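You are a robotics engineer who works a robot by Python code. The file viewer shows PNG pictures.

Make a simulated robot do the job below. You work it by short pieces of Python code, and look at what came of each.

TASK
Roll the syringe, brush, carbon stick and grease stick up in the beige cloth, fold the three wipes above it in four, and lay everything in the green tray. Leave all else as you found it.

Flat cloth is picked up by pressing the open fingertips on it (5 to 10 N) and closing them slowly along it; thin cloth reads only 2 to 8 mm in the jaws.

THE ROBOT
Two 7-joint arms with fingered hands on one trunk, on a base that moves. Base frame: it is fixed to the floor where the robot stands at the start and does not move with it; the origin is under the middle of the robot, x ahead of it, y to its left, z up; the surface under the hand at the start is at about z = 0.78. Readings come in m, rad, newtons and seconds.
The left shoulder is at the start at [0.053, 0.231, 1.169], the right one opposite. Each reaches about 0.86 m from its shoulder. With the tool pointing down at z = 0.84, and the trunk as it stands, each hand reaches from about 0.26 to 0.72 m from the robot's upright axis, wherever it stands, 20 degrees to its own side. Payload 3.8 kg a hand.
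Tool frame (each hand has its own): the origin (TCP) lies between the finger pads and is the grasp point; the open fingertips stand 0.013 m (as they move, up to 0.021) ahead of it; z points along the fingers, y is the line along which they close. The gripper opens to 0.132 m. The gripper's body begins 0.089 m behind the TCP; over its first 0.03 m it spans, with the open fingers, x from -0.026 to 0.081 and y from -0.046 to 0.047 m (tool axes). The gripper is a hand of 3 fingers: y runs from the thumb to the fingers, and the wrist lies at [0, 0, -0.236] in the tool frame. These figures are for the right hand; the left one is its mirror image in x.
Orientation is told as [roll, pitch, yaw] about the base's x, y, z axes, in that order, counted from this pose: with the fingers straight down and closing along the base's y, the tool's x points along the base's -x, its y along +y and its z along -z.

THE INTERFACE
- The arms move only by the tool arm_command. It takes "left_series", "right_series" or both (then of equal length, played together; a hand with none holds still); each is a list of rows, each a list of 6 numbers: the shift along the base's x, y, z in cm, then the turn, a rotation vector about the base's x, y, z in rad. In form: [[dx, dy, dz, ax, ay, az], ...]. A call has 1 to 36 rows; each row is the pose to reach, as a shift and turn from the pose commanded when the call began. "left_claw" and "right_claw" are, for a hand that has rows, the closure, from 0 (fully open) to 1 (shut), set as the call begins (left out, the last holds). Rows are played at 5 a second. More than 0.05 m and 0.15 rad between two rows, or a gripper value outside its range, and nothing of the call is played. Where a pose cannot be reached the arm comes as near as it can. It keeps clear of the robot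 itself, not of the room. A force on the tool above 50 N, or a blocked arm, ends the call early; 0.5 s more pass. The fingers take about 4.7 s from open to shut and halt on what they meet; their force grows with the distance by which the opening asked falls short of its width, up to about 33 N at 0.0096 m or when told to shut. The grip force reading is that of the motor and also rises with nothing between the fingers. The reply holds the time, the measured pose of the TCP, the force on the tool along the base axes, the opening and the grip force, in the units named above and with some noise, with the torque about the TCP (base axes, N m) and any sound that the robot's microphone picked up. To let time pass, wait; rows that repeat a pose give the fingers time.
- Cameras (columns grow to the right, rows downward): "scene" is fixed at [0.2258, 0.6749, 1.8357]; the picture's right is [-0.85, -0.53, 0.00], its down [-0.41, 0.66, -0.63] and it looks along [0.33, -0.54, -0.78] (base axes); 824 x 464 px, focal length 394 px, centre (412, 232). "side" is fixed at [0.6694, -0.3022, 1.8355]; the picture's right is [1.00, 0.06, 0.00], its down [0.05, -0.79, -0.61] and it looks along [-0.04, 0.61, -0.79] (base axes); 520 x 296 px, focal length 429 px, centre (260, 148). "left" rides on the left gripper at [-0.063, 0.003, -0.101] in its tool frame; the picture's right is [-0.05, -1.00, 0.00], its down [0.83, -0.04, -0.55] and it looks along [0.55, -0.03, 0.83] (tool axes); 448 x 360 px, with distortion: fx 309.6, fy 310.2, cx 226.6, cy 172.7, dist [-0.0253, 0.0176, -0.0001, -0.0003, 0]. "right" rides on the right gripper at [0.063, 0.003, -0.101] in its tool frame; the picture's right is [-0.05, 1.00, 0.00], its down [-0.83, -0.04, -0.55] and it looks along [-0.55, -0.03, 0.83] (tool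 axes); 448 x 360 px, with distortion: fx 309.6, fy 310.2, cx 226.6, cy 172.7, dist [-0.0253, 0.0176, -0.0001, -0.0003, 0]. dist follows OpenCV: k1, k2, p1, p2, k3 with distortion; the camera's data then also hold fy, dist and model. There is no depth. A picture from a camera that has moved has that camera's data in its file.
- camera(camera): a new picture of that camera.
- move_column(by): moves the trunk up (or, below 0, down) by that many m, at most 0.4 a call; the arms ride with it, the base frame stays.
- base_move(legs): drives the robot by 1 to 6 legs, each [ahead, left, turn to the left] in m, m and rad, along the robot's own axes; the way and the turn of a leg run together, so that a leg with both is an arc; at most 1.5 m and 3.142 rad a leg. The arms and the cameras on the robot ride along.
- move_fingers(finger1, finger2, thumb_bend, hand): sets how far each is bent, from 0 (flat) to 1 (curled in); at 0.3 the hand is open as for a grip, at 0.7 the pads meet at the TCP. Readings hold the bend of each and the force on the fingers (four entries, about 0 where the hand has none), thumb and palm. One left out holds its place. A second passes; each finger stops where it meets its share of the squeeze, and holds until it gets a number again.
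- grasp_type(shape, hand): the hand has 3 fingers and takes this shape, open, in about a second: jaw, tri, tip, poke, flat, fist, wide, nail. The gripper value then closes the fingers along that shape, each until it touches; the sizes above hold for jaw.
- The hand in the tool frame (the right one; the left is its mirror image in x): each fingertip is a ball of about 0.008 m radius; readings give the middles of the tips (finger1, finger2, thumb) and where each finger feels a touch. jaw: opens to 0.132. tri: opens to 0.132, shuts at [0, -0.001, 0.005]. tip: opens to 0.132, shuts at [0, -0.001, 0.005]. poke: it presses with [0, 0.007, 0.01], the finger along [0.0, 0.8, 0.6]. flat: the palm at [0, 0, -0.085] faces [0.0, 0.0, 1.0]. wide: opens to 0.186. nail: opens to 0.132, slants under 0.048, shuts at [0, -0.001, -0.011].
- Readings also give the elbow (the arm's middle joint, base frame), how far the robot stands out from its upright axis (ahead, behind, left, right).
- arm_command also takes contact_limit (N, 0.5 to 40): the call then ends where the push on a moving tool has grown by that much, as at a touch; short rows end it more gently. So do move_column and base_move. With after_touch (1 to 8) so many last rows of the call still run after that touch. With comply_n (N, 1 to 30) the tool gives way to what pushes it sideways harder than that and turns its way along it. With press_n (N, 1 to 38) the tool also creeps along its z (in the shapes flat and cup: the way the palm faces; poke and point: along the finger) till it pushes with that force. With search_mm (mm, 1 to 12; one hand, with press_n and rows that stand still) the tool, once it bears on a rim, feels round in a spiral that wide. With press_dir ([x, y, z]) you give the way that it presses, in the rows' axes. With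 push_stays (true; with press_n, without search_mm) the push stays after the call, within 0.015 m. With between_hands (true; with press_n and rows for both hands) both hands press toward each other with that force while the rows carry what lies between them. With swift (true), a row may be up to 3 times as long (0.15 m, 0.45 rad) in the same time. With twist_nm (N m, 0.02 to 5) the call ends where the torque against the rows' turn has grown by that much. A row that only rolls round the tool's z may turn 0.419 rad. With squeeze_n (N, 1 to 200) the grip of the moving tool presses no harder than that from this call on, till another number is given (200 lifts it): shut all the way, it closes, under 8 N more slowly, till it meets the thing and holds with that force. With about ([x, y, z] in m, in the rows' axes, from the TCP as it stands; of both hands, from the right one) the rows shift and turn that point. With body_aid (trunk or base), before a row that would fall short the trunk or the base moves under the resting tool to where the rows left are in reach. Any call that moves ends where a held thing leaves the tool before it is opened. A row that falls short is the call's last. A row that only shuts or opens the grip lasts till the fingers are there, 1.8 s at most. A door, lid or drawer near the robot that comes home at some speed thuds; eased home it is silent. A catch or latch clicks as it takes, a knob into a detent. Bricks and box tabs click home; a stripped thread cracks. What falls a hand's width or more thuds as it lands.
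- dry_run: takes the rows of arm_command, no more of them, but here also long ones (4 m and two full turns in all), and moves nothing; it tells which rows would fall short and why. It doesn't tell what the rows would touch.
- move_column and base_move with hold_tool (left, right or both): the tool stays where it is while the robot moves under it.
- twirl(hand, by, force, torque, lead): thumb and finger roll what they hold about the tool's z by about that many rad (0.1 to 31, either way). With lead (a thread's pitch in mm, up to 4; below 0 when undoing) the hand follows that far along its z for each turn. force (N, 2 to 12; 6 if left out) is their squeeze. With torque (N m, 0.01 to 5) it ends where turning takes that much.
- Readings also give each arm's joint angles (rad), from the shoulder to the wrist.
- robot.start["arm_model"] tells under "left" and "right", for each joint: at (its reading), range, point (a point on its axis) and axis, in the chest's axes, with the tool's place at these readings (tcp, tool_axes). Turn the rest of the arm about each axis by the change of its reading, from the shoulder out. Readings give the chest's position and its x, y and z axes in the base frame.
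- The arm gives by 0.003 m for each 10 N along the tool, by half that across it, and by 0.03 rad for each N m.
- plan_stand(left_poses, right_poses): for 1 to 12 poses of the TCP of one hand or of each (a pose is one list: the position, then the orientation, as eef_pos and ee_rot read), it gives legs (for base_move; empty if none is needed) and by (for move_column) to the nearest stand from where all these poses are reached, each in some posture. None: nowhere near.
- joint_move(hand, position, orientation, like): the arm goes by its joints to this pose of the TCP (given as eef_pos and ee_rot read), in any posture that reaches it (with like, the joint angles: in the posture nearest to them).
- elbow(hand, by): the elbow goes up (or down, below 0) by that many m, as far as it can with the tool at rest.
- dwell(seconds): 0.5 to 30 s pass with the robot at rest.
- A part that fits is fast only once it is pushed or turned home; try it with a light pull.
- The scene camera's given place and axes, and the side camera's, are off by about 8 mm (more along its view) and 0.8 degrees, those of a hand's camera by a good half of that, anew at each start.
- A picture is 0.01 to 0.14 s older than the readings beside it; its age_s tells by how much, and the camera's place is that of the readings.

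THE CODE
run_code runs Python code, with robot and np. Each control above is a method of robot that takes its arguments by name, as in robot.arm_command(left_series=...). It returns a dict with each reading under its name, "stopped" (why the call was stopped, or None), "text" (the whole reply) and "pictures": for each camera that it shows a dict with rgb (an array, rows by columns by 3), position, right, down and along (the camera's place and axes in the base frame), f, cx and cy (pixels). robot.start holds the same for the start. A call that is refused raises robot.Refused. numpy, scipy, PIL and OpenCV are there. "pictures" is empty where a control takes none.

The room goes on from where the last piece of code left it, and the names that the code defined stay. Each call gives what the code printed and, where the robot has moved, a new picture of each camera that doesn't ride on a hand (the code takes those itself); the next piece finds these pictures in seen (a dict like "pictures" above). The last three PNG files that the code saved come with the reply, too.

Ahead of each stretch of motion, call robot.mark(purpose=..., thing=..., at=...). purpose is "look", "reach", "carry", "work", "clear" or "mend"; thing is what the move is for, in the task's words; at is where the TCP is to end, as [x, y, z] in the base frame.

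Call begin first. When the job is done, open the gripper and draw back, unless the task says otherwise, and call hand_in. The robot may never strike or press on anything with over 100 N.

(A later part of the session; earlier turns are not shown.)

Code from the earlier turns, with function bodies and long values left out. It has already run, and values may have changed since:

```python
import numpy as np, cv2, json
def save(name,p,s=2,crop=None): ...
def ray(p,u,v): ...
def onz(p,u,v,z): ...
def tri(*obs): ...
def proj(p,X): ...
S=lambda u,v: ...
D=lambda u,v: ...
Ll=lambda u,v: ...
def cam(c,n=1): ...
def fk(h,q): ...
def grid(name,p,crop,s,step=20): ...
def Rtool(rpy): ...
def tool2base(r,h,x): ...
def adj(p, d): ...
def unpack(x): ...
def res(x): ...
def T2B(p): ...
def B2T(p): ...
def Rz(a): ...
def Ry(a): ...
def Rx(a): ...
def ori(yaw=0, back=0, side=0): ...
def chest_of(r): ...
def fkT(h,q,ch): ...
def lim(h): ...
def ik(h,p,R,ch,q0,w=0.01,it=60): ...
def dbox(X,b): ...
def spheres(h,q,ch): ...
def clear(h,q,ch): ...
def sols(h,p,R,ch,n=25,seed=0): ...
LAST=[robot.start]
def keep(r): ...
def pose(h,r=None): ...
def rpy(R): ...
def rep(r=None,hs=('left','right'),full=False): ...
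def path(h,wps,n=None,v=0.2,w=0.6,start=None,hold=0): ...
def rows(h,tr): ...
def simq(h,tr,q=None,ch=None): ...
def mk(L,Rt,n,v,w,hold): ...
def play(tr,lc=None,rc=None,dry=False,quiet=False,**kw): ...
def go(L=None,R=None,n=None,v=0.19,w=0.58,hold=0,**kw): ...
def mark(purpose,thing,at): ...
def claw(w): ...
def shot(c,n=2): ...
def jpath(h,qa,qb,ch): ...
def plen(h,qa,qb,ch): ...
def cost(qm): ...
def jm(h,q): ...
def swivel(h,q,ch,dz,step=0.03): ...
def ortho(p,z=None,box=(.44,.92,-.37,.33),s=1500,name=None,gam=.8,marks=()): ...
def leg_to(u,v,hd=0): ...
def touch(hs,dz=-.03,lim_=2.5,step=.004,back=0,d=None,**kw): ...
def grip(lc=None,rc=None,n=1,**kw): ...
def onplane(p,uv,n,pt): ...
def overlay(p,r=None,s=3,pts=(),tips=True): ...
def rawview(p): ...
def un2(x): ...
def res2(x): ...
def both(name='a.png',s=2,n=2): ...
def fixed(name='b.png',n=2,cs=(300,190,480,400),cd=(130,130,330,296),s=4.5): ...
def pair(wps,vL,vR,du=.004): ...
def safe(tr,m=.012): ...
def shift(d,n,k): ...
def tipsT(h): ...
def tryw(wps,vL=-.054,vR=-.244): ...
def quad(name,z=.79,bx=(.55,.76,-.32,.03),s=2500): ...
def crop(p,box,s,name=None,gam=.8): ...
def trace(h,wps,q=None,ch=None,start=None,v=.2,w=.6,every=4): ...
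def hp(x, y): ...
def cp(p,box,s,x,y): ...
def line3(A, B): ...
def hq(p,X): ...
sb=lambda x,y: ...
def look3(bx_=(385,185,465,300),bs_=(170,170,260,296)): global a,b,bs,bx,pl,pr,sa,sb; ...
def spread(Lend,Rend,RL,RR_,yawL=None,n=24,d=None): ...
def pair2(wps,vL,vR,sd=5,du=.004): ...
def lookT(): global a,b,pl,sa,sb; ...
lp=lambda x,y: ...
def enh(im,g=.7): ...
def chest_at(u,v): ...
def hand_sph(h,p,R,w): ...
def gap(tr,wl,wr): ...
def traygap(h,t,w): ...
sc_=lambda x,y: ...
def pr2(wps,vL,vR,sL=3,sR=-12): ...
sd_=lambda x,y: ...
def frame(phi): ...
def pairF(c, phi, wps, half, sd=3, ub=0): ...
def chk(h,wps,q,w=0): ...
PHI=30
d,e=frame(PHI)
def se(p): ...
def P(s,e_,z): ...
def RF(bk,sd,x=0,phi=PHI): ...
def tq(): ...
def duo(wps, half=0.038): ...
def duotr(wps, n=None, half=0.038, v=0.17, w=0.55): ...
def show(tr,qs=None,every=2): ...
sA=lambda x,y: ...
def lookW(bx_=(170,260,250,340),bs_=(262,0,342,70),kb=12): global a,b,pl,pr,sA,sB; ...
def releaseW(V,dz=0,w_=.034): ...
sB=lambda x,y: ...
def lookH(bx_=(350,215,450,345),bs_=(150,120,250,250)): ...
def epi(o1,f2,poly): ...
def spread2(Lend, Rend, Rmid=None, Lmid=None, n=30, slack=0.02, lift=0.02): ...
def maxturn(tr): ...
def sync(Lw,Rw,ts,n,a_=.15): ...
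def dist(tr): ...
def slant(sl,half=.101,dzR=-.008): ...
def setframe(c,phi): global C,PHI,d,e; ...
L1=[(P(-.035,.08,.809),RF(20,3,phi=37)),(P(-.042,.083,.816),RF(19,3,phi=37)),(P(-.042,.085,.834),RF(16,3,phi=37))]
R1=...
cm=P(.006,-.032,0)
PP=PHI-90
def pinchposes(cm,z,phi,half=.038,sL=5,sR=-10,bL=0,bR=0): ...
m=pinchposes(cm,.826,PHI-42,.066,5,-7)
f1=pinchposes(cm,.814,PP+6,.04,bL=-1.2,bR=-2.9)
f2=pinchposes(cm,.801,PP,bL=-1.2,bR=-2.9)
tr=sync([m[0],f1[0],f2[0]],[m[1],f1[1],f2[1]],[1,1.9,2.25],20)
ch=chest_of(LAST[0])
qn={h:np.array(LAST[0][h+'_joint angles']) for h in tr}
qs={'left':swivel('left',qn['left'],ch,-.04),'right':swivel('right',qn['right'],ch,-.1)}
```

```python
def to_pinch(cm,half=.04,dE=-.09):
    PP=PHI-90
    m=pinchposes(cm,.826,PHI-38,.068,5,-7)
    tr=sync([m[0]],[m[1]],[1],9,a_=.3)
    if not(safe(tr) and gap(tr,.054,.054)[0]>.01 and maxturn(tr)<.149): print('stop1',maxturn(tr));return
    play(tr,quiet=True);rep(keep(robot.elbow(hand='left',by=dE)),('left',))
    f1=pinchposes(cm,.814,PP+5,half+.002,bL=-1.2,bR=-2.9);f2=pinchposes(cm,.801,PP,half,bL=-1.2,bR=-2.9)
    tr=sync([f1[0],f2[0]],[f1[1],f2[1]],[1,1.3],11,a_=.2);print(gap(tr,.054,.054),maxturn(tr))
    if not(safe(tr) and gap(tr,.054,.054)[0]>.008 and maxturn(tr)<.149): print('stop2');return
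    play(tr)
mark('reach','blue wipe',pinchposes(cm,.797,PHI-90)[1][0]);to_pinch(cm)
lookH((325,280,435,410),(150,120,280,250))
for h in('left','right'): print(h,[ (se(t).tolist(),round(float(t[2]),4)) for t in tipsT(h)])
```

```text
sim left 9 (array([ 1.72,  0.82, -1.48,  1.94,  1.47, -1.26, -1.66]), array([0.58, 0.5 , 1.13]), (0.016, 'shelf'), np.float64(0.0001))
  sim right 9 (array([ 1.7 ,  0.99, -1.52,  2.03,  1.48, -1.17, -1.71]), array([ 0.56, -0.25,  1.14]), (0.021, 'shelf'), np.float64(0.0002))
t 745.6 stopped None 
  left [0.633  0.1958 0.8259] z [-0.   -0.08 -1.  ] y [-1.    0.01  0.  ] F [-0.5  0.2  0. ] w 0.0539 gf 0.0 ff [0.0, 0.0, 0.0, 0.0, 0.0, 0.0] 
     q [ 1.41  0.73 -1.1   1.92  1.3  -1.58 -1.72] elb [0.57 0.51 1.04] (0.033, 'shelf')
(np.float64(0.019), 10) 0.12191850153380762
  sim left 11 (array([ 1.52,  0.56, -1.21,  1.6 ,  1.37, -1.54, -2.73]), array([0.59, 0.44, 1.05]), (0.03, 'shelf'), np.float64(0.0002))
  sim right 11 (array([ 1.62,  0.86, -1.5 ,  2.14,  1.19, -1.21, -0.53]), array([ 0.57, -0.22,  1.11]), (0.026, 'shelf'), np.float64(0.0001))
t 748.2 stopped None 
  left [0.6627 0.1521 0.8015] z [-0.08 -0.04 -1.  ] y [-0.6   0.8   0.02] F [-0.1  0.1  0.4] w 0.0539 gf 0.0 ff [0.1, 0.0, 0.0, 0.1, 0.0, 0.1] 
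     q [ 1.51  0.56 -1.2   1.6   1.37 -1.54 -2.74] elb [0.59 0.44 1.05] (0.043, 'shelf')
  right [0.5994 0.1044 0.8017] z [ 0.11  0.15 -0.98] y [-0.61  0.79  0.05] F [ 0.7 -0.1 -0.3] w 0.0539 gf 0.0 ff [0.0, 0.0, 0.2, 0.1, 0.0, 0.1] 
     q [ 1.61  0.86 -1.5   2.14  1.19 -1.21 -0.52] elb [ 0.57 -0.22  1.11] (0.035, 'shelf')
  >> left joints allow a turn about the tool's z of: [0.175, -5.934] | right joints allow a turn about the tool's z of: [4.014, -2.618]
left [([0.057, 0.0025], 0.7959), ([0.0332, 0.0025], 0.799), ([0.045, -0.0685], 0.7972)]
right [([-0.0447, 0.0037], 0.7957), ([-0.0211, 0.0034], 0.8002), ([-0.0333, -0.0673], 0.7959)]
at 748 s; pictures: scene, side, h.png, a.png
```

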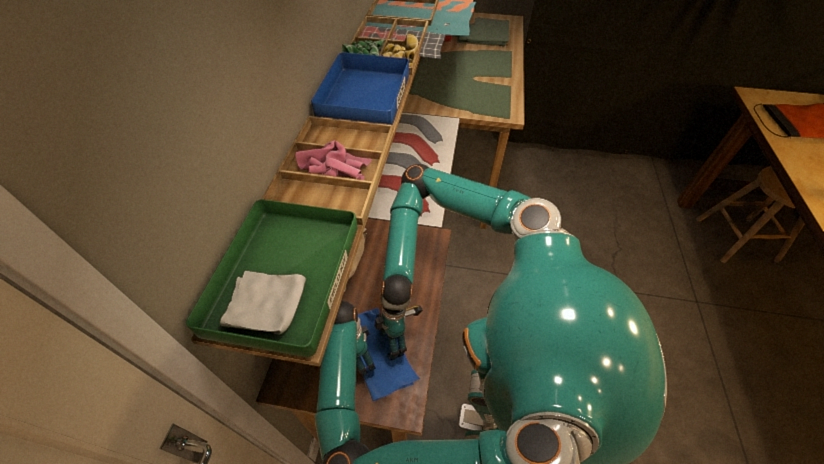

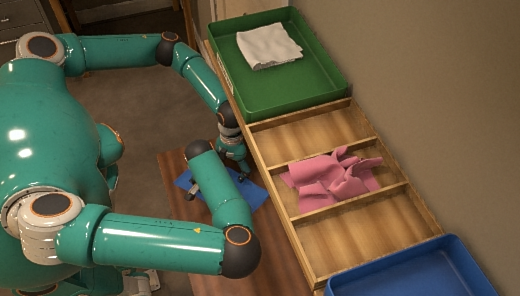

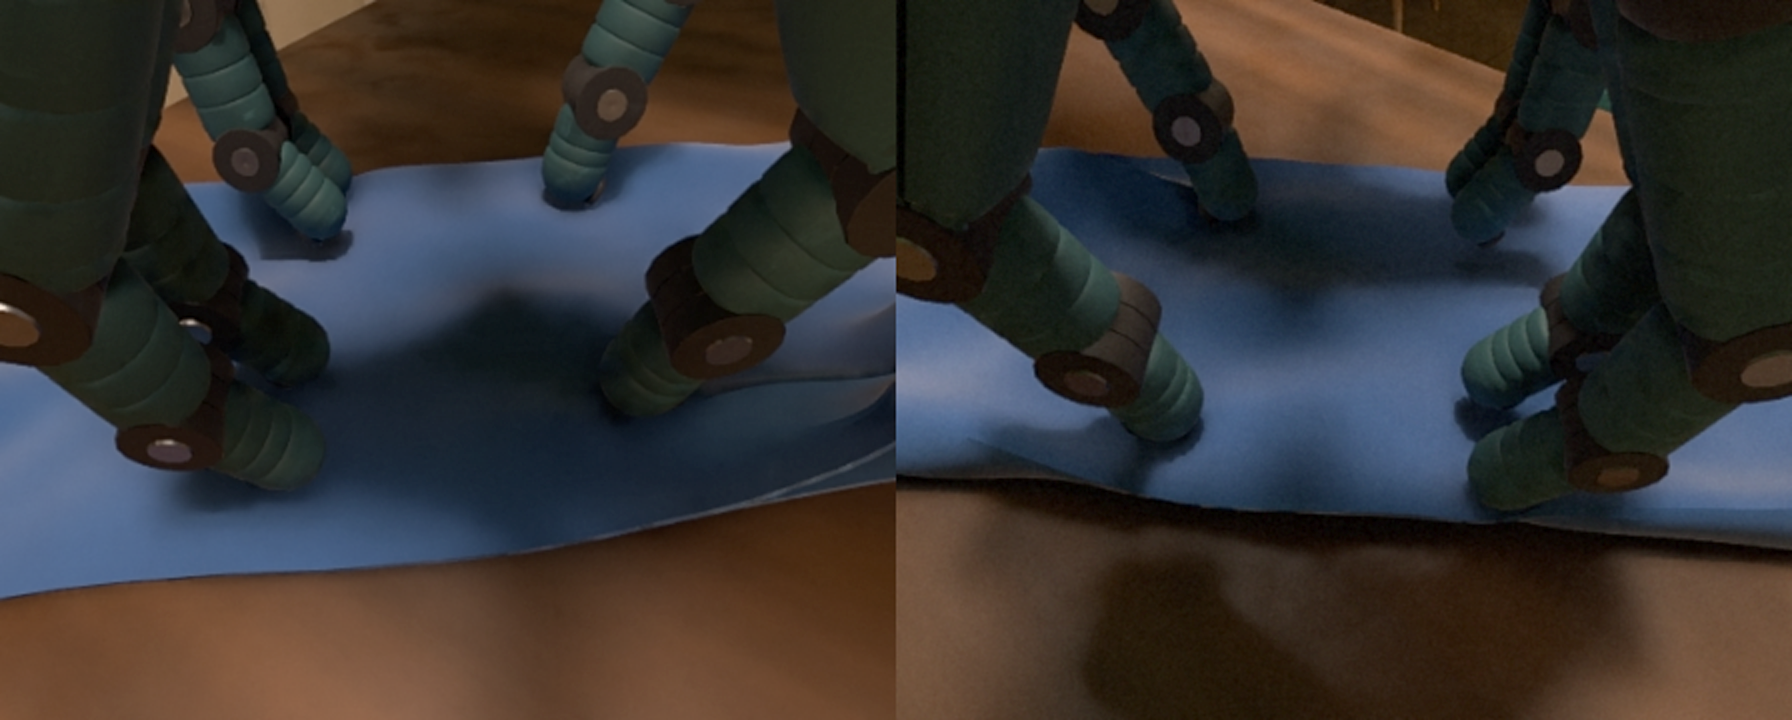

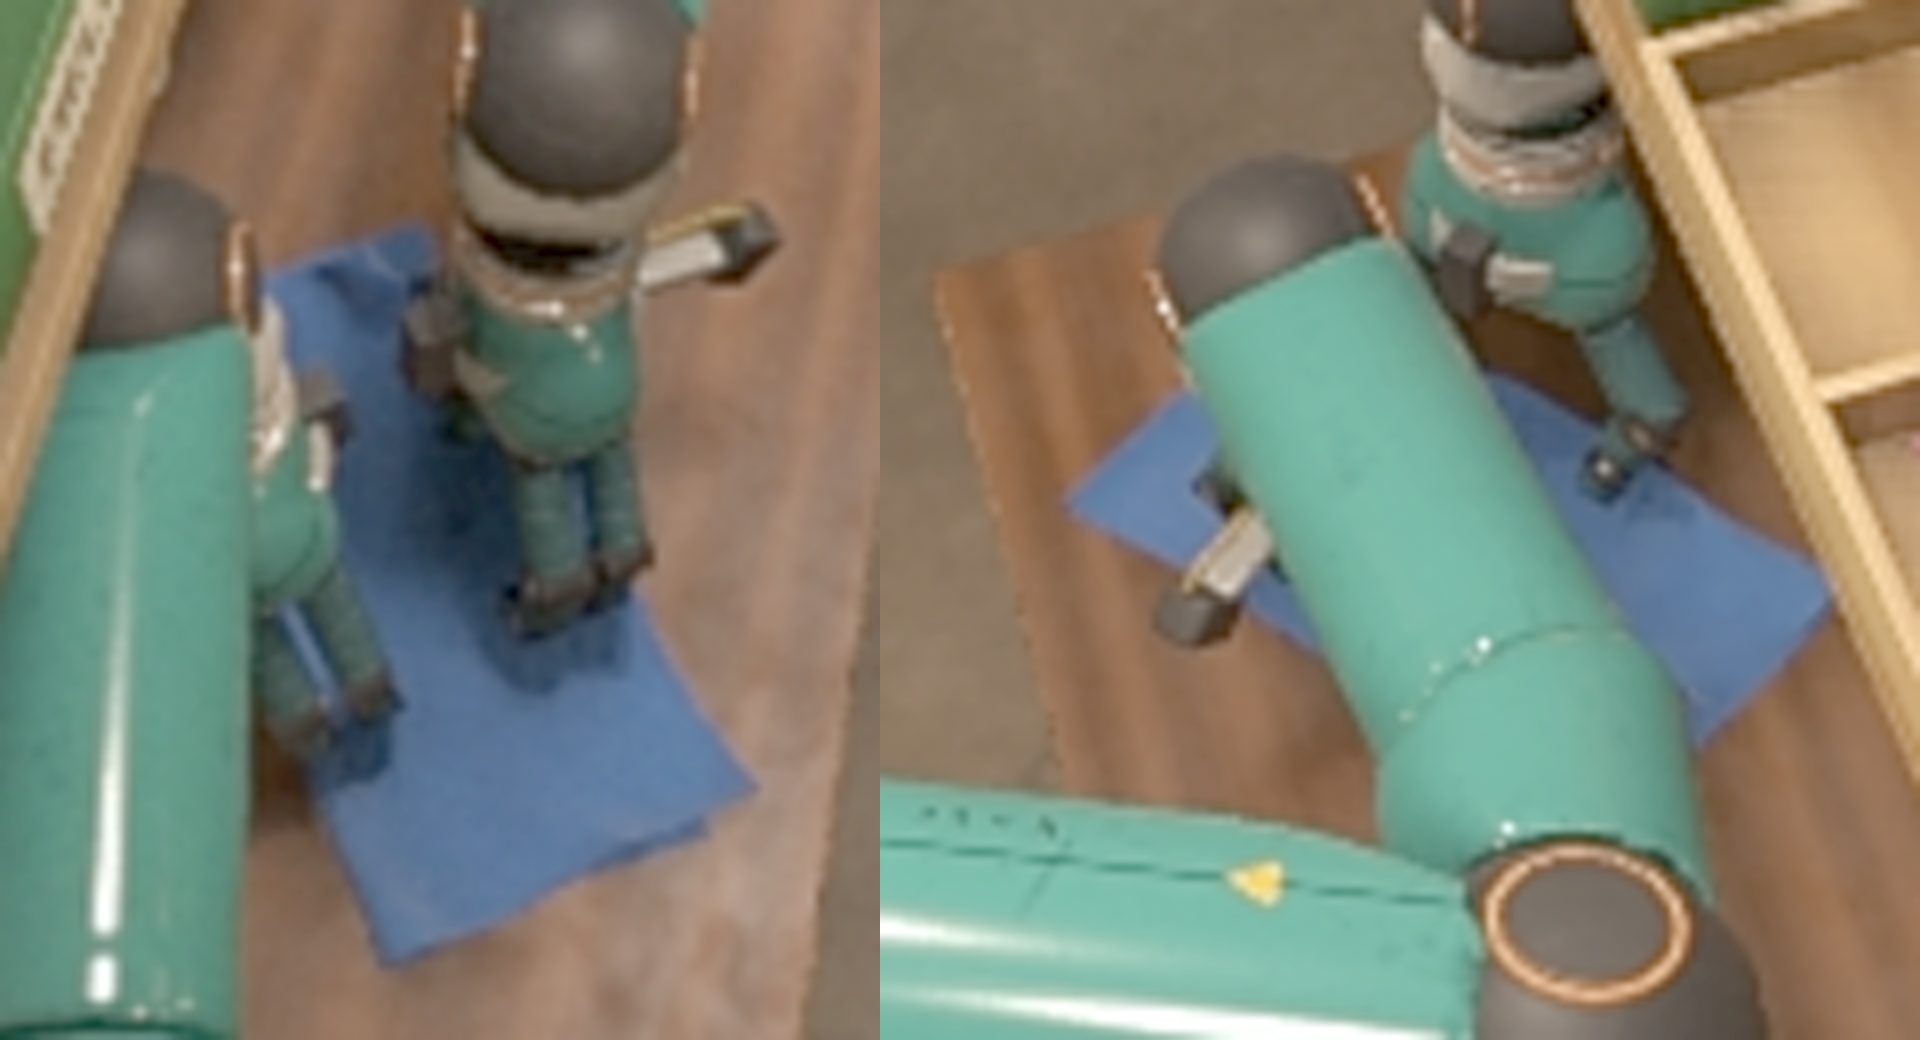

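```python
def press_close():
    T0={h:B2T(LAST[0][h+'_wrist_torque'])@d for h in('left','right')}
    r=grip(lc=claw(.054),rc=claw(.054),n=5,press_n=6,press_dir=[0,0,-1]);tq();rws={}
    for h in('left','right'):
        F=B2T(r[h+'_force'])[2];T=B2T(r[h+'_wrist_torque'])@d-T0[h];x=T/(max(F,3)*.035);print(h,'share',round(x,2))
        ang=float(np.clip(x,-1,1))*1.0 if abs(x)>.45 else 0
        rws[h+'_series']=[[0,0,-.04*abs(ang),*map(float,T2B(d)*np.radians(ang))]]*13
        if F<3.5: print('no press');return
    r=keep(robot.arm_command(**rws,left_claw=1.,right_claw=1.,press_n=6,press_dir=[0,0,-1],squeeze_n=20));rep(r);tq()
mark('work','blue wipe',pinchposes(cm,.796,PHI-90)[1][0]);press_close()
lookH((325,280,435,410),(150,120,280,250))
```

```text
t 749.4 stopped None 
  left [0.6631 0.1515 0.7968] z [-0.08 -0.04 -1.  ] y [-0.6   0.8   0.02] F [-0.6  0.5  8.3] w 0.0542 gf 0.0 ff [0.1, 0.1, 0.0, 0.0, 0.0, 0.0] 
     q [ 1.51  0.55 -1.21  1.59  1.36 -1.53 -2.74] elb [0.58 0.44 1.05] (0.047, 'shelf')
  right [0.5991 0.1041 0.7981] z [ 0.11  0.14 -0.98] y [-0.61  0.79  0.05] F [ 0.6 -1.   6.4] w 0.0542 gf 0.2 ff [0.0, 0.0, 0.0, 0.1, 0.8, 0.0] 
     q [ 1.61  0.86 -1.5   2.14  1.18 -1.21 -0.52] elb [ 0.57 -0.22  1.11] (0.036, 'shelf')
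  >> left joints allow a turn about the tool's z of: [0.175, -5.934] | right joints allow a turn about the tool's z of: [4.014, -3.316]
left torque d,e 0.04 -0.15 [([0.0569, 0.0018], 0.7911), ([0.0331, 0.0018], 0.7942), ([0.0462, -0.0685], 0.7925)]
right torque d,e -0.139 0.081 [([-0.0452, 0.0036], 0.7929), ([-0.0214, 0.0033], 0.7963), ([-0.0336, -0.0674], 0.7926)]
left share 0.05
right share -1.0
t 752.5 stopped None 
  left [0.662  0.1518 0.798 ] z [-0.08 -0.04 -1.  ] y [-0.6   0.8   0.02] F [-3.   0.7  6.8] w 0.0 gf 7.3 ff [0.0, 0.0, 0.1, 0.0, 0.0, 0.1] 
     q [ 1.51  0.55 -1.21  1.6   1.36 -1.53 -2.74] elb [0.58 0.44 1.05] (0.046, 'shelf')
  right [0.6003 0.1047 0.7976] z [ 0.12  0.14 -0.98] y [-0.6   0.8   0.04] F [2.7 0.6 2.6] w 0.0 gf 20.5 ff [0.0, 0.0, 0.0, 0.1, 0.0, 0.0] 
     q [ 1.61  0.85 -1.5   2.13  1.17 -1.22 -0.52] elb [ 0.57 -0.22  1.1 ] (0.035, 'shelf')
  >> left joints allow a turn about the tool's z of: [0.175, -5.934] | right joints allow a turn about the tool's z of: [4.014, -3.316]
left torque d,e 0.03 -0.133 [([0.0564, -0.0236], 0.7908), ([0.0327, -0.0236], 0.7928), ([0.0441, -0.0438], 0.7935)]
right torque d,e 0.154 0.054 [([-0.0437, -0.0233], 0.7924), ([-0.02, -0.0282], 0.7938), ([-0.0317, -0.0385], 0.7934)]
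at 753 s; pictures: scene, side, h.png, a.png
```

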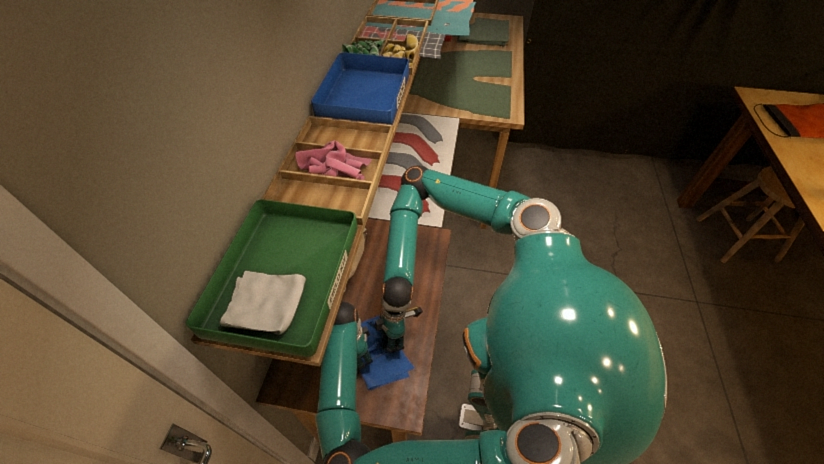

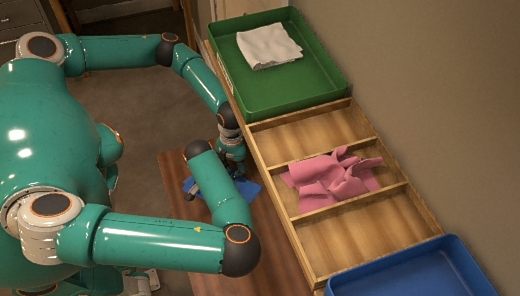

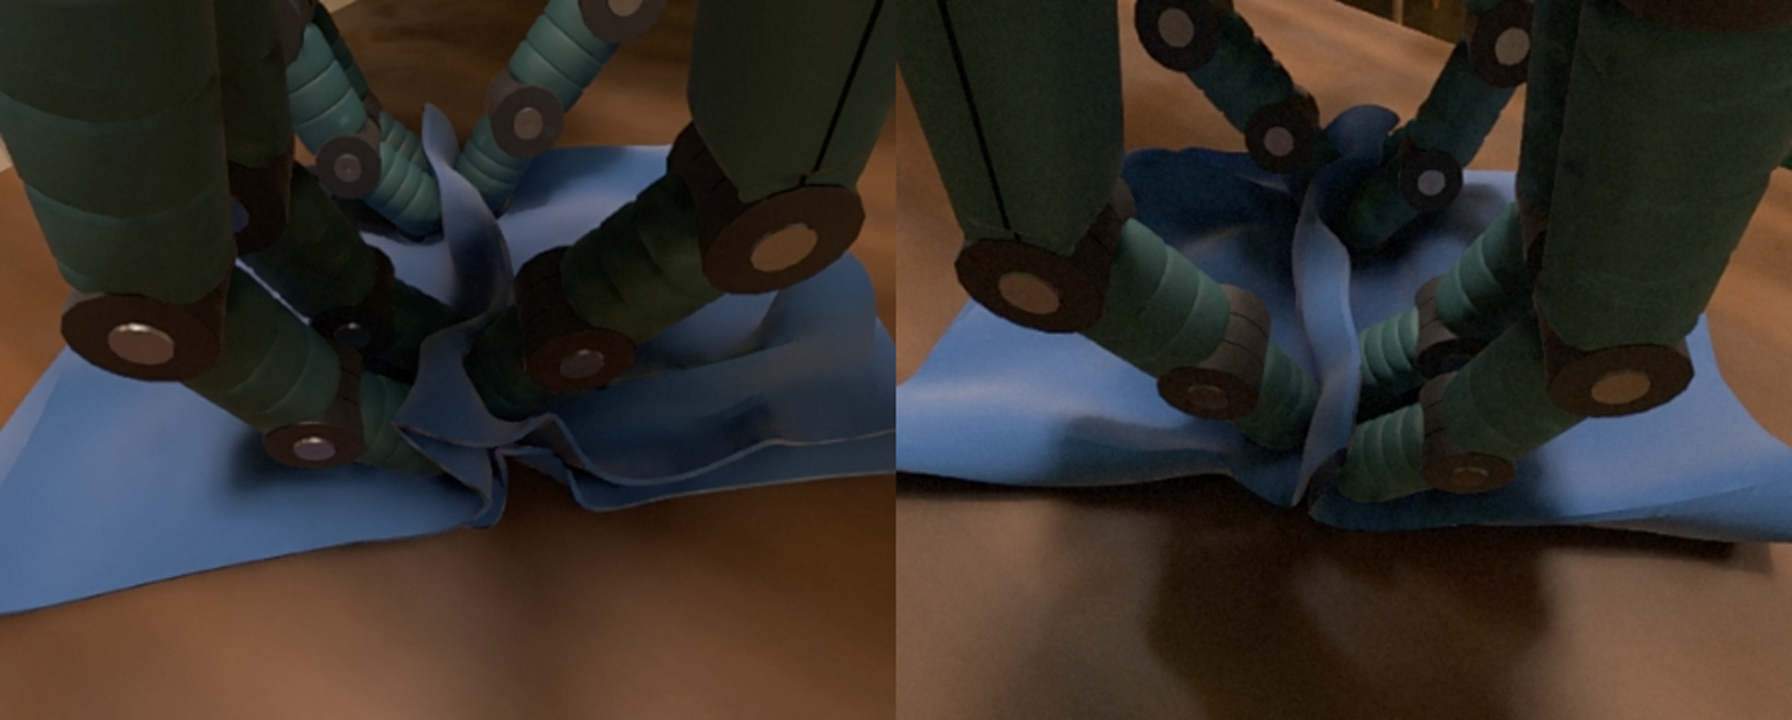

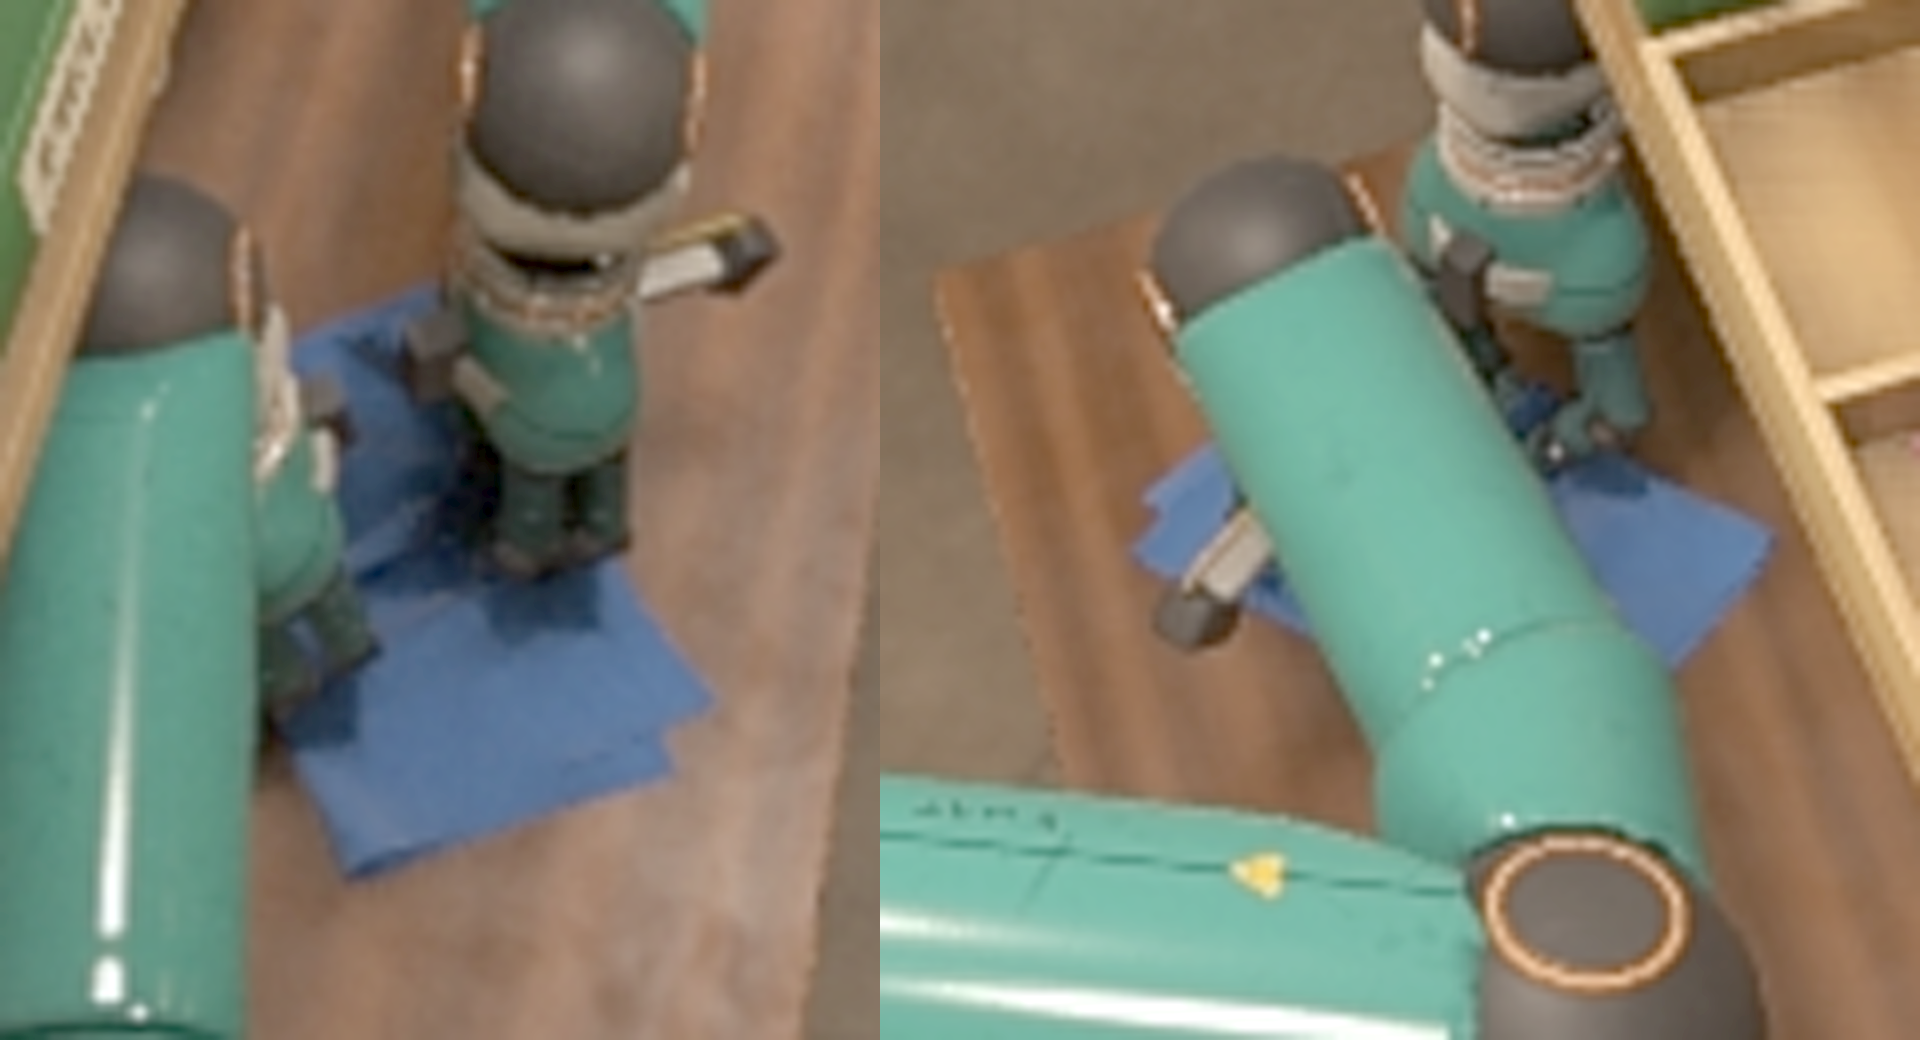

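```python
W1=[(.623,.129,.813,-53,0,3,-13),(.602,.128,.843,-49,3,-2,-17),(.578,.126,.892,-38,5,-1,-17),(.561,.122,.95,-16,6,4,-13),(.553,.118,1.0,0,6,8,-9)]
tr=duotr(W1,n=17,half=.038);print(gap(tr,0,0),maxturn(tr))
if safe(tr):
    mark('work','blue wipe',tr['right'][-1][0]);play(tr,lc=1,rc=1)
```

```text
(np.float64(0.015), 3) 0.07689952879415318
  sim left 17 (array([ 1.71,  0.67, -0.88,  2.22,  1.58, -1.8 , -1.26]), array([0.6 , 0.46, 1.13]), (0.025, 'shelf'), np.float64(0.0001))
  sim right 17 (array([ 1.91,  1.09, -1.15,  2.37,  1.74, -1.43, -1.41]), array([ 0.54, -0.26,  1.22]), (0.029, 'shelf'), np.float64(0.0002))
t 756.5 stopped None 
  left [0.5537 0.1555 0.9975] z [ 0.1  -0.14 -0.99] y [-0.99 -0.01 -0.1 ] F [-0.6 -2.5 -0.3] w 0.0 gf 20.1 ff [0.0, 0.1, 0.1, 0.0, 0.0, 0.0] 
     q [ 1.76  0.71 -0.94  2.22  1.6  -1.73 -1.27] elb [0.6  0.47 1.15] (0.046, 'shelf')
  right [0.5516 0.0794 0.9983] z [ 0.11  0.16 -0.98] y [-0.99  0.01 -0.11] F [ 1.1  2.5 -0.3] w 0.0 gf 20.3 ff [0.1, 0.0, 0.1, 0.1, 0.0, 0.1] 
     q [ 2.    1.12 -1.25  2.38  1.76 -1.36 -1.42] elb [ 0.54 -0.26  1.24] (0.075, 'shelf')
  >> left joints allow a turn about the tool's z of: [1.745, -4.189] | right joints allow a turn about the tool's z of: [4.538, -1.571]
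at 757 s; pictures: scene, side
```

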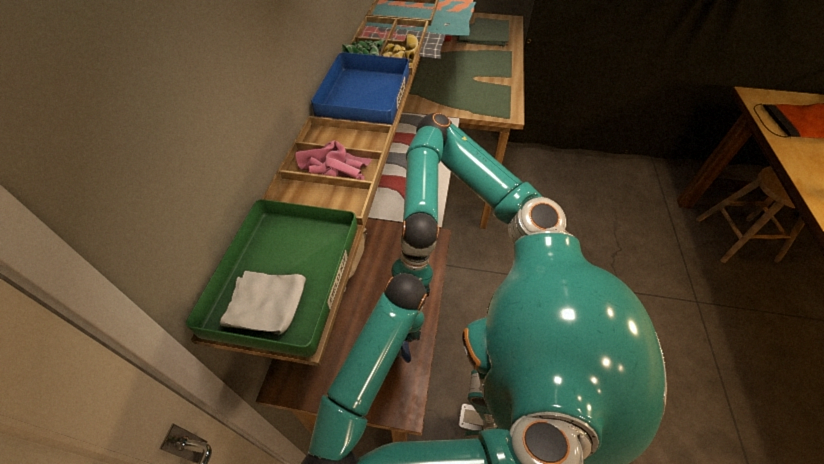

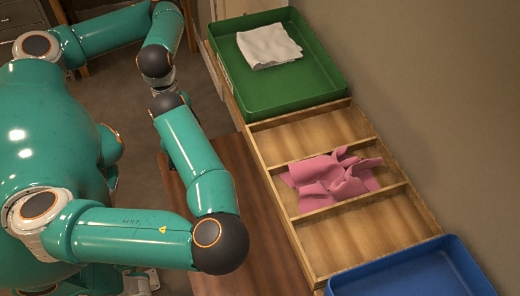

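```python
pl,pr=both('h.png',n=3)
```

```text
at 757 s; pictures: h.png
```

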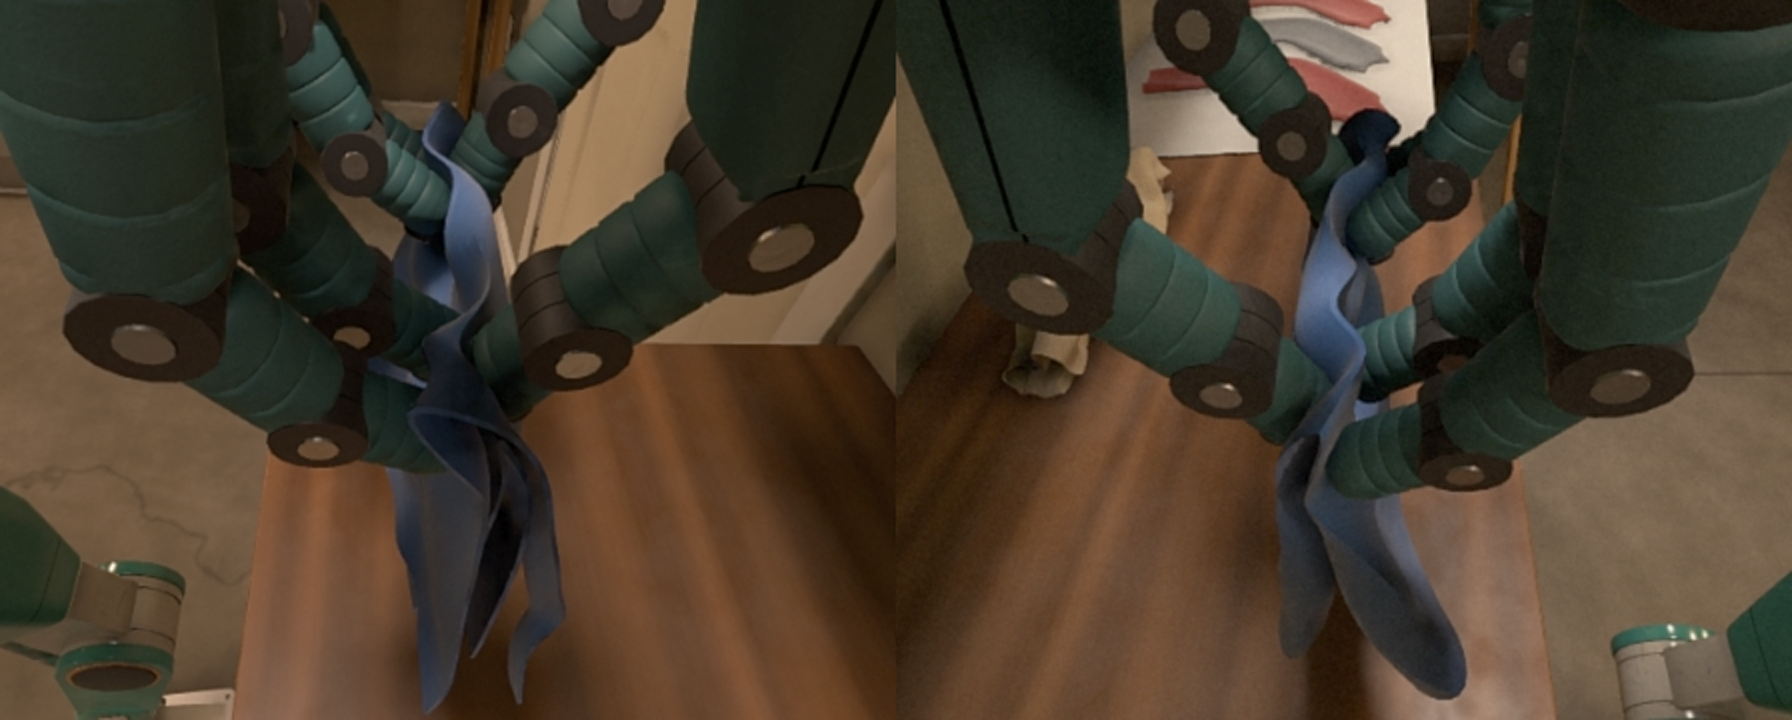

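```python
V=.083
W2=[(.552,.115,1.1,0,6,9,-9),(.56,.11,1.22,0,9,9,-9),(.595,.10,1.338,0,18,9,-9),(.675,.09,1.358,0,28,9,-9),(.755,V,1.33,0,35,9,-9),(.815,V,1.297,0,39,9,-9),(.868,V,1.291,0,41,9,-9)]
tr=duotr(W2,half=.037,v=.14);print(len(tr['left']),gap(tr,0,0),traygap('left',tr['left'],0),traygap('right',tr['right'],0))
if safe(tr):
    mark('carry','blue wipe',tr['right'][-1][0]);play(tr)
```

```text
28 (np.float64(0.01), 27) 0.015 0.015
  sim left 28 (array([ 2.4 ,  0.53, -1.18,  0.91,  1.38, -1.51, -2.16]), array([0.55, 0.36, 1.33]), (0.047, 'shelf'), np.float64(0.0001))
  sim right 28 (array([ 2.32,  0.91, -1.2 ,  1.21,  1.48, -1.49, -2.23]), array([ 0.54, -0.18,  1.32]), (0.058, 'wall'), np.float64(0.0))
t 762.6 stopped None 
  left [0.8683 0.121  1.2906] z [ 0.65 -0.12 -0.75] y [-0.76 -0.1  -0.64] F [-0.6 -0.4 -0.4] w 0.0 gf 19.8 ff [0.0, 0.0, 0.1, 0.0, 0.0, 0.0] 
     q [ 2.43  0.55 -1.26  0.9   1.46 -1.47 -2.16] elb [0.55 0.36 1.33] (0.057, 'wall')
  right [0.8686 0.046  1.2913] z [ 0.65  0.11 -0.75] y [-0.76  0.11 -0.64] F [ 0.7  1.7 -2. ] w 0.0 gf 20.2 ff [0.0, 0.1, 0.0, 0.0, 0.0, 0.1] 
     q [ 2.34  0.91 -1.23  1.2   1.49 -1.48 -2.23] elb [ 0.54 -0.17  1.32] (0.057, 'wall')
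  >> left joints allow a turn about the tool's z of: [0.698, -5.236] | right joints allow a turn about the tool's z of: [5.236, -0.698]
at 763 s; pictures: scene, side
```

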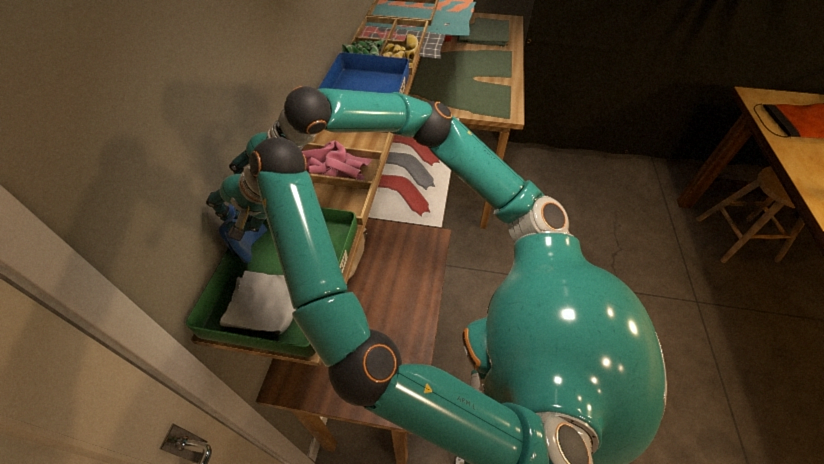

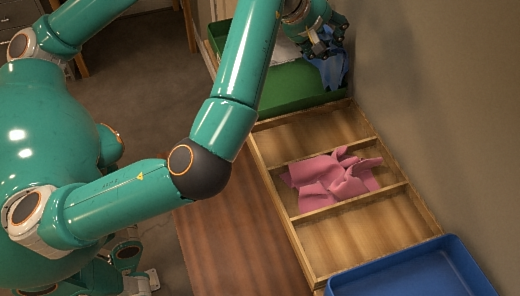

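```python
lookW((195,190,295,290),(270,15,370,115),9)
```

```text
at 763 s; pictures: h.png, a.png
```

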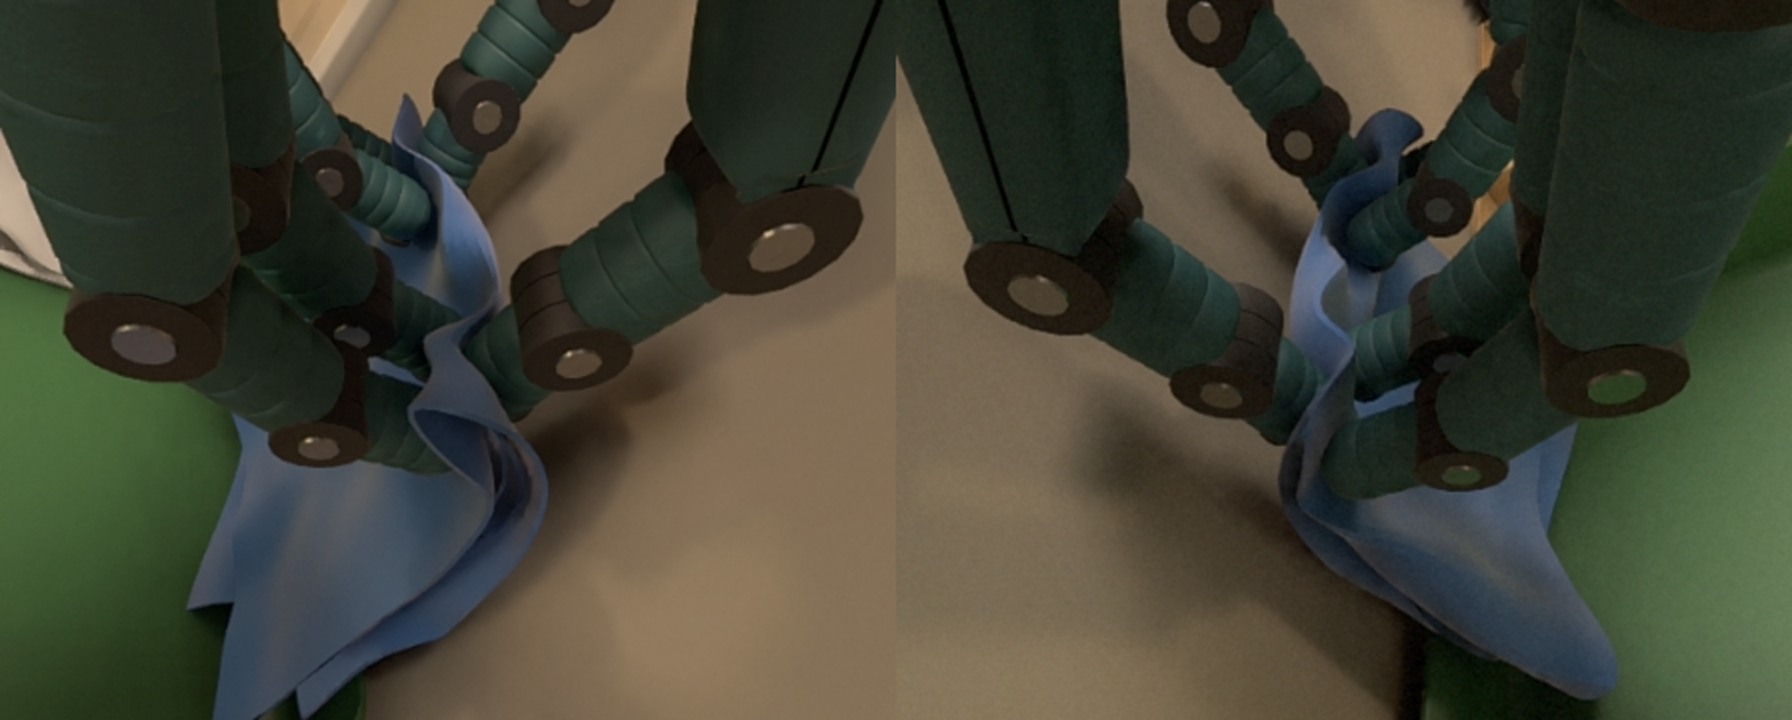

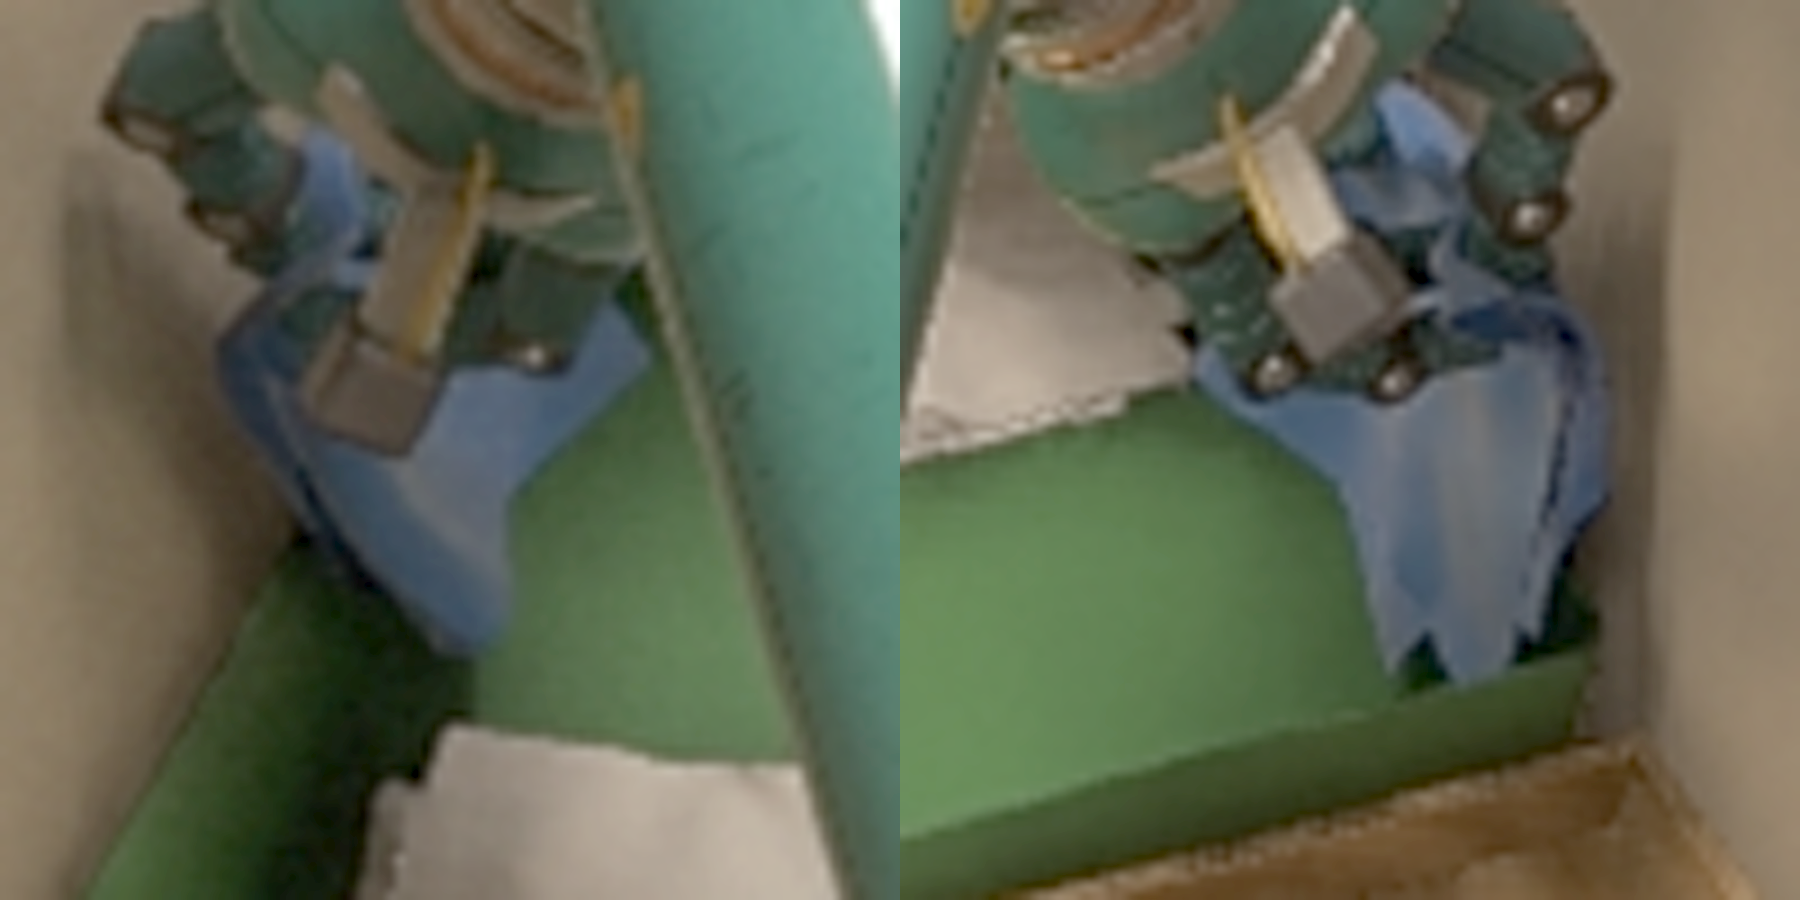

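```python
print(tri(hp(188,610),sB(1395,675)),tri(hp(1595,692),sA(478,655)),tri(hp(303,718),sB(1535,642)))
V=.091
WT=[(.845,.087,1.278,0,40,9,-9),(.815,.09,1.256,0,37,9,-9),(.787,V,1.23,0,33,9,-9),(.766,V,1.207,0,30,9,-9),(.757,V,1.191,0,28,9,-9)]
tr=duotr(WT,n=14,half=.037)
print(gap(tr,0,0),traygap('left',tr['left'],0),traygap('right',tr['right'],0))
if safe(tr) and traygap('right',tr['right'],0)>.004:
    mark('carry','blue wipe',tr['right'][-1][0]);play(tr)
```

```text
(array([0.8661, 0.0455, 1.1673]), [0.0008767536476465241, 0.0008767536476468106]) (array([0.8667, 0.1413, 1.1705]), [0.0013024912901630496, 0.0013024912901629445]) (array([0.8775, 0.0055, 1.2113]), [0.00022694769326742347, 0.00022694769326766237])
(np.float64(0.01), 0) 0.008 0.008
  sim left 14 (array([ 2.3 ,  0.75, -1.22,  1.51,  1.6 , -1.56, -1.8 ]), array([0.56, 0.43, 1.31]), (0.022, 'tray'), np.float64(0.0001))
  sim right 14 (array([ 2.23,  1.09, -1.19,  1.71,  1.66, -1.54, -1.94]), array([ 0.53, -0.23,  1.3 ]), (0.022, 'tray'), np.float64(0.0002))
t 766.0 stopped None 
  left [0.7571 0.1278 1.191 ] z [ 0.48 -0.14 -0.87] y [-0.88 -0.08 -0.47] F [-0.5 -0.3  0.4] w 0.0 gf 19.8 ff [0.1, 0.1, 0.0, 0.1, 0.1, 0.0] 
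     q [ 2.3   0.75 -1.22  1.51  1.59 -1.56 -1.78] elb [0.56 0.43 1.31] (0.022, 'tray')
  right [0.7564 0.0541 1.1904] z [ 0.47  0.14 -0.87] y [-0.88  0.07 -0.47] F [ 1.   1.  -1.3] w 0.0 gf 20.0 ff [0.0, 0.0, 0.0, 0.0, 0.0, 0.1] 
     q [ 2.22  1.09 -1.2   1.72  1.66 -1.54 -1.93] elb [ 0.52 -0.23  1.3 ] (0.021, 'tray')
  >> left joints allow a turn about the tool's z of: [1.222, -4.712] | right joints allow a turn about the tool's z of: [4.887, -1.047]
at 766 s; pictures: scene, side
```

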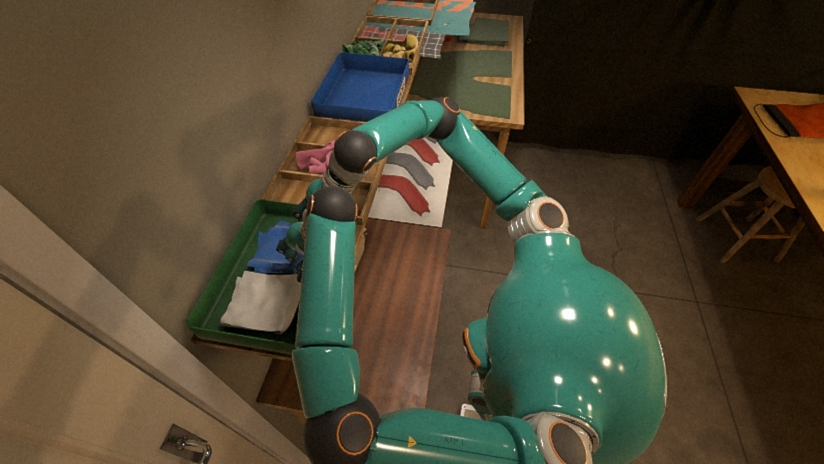

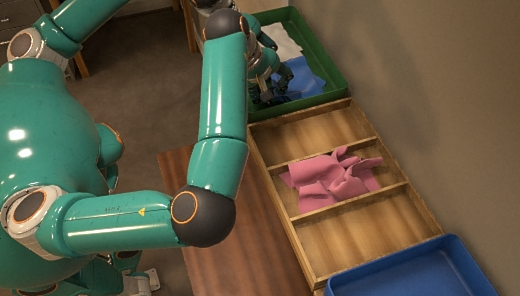

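```python
lookW((205,190,305,290),(260,15,360,115),9)
```

```text
at 766 s; pictures: h.png, a.png
```

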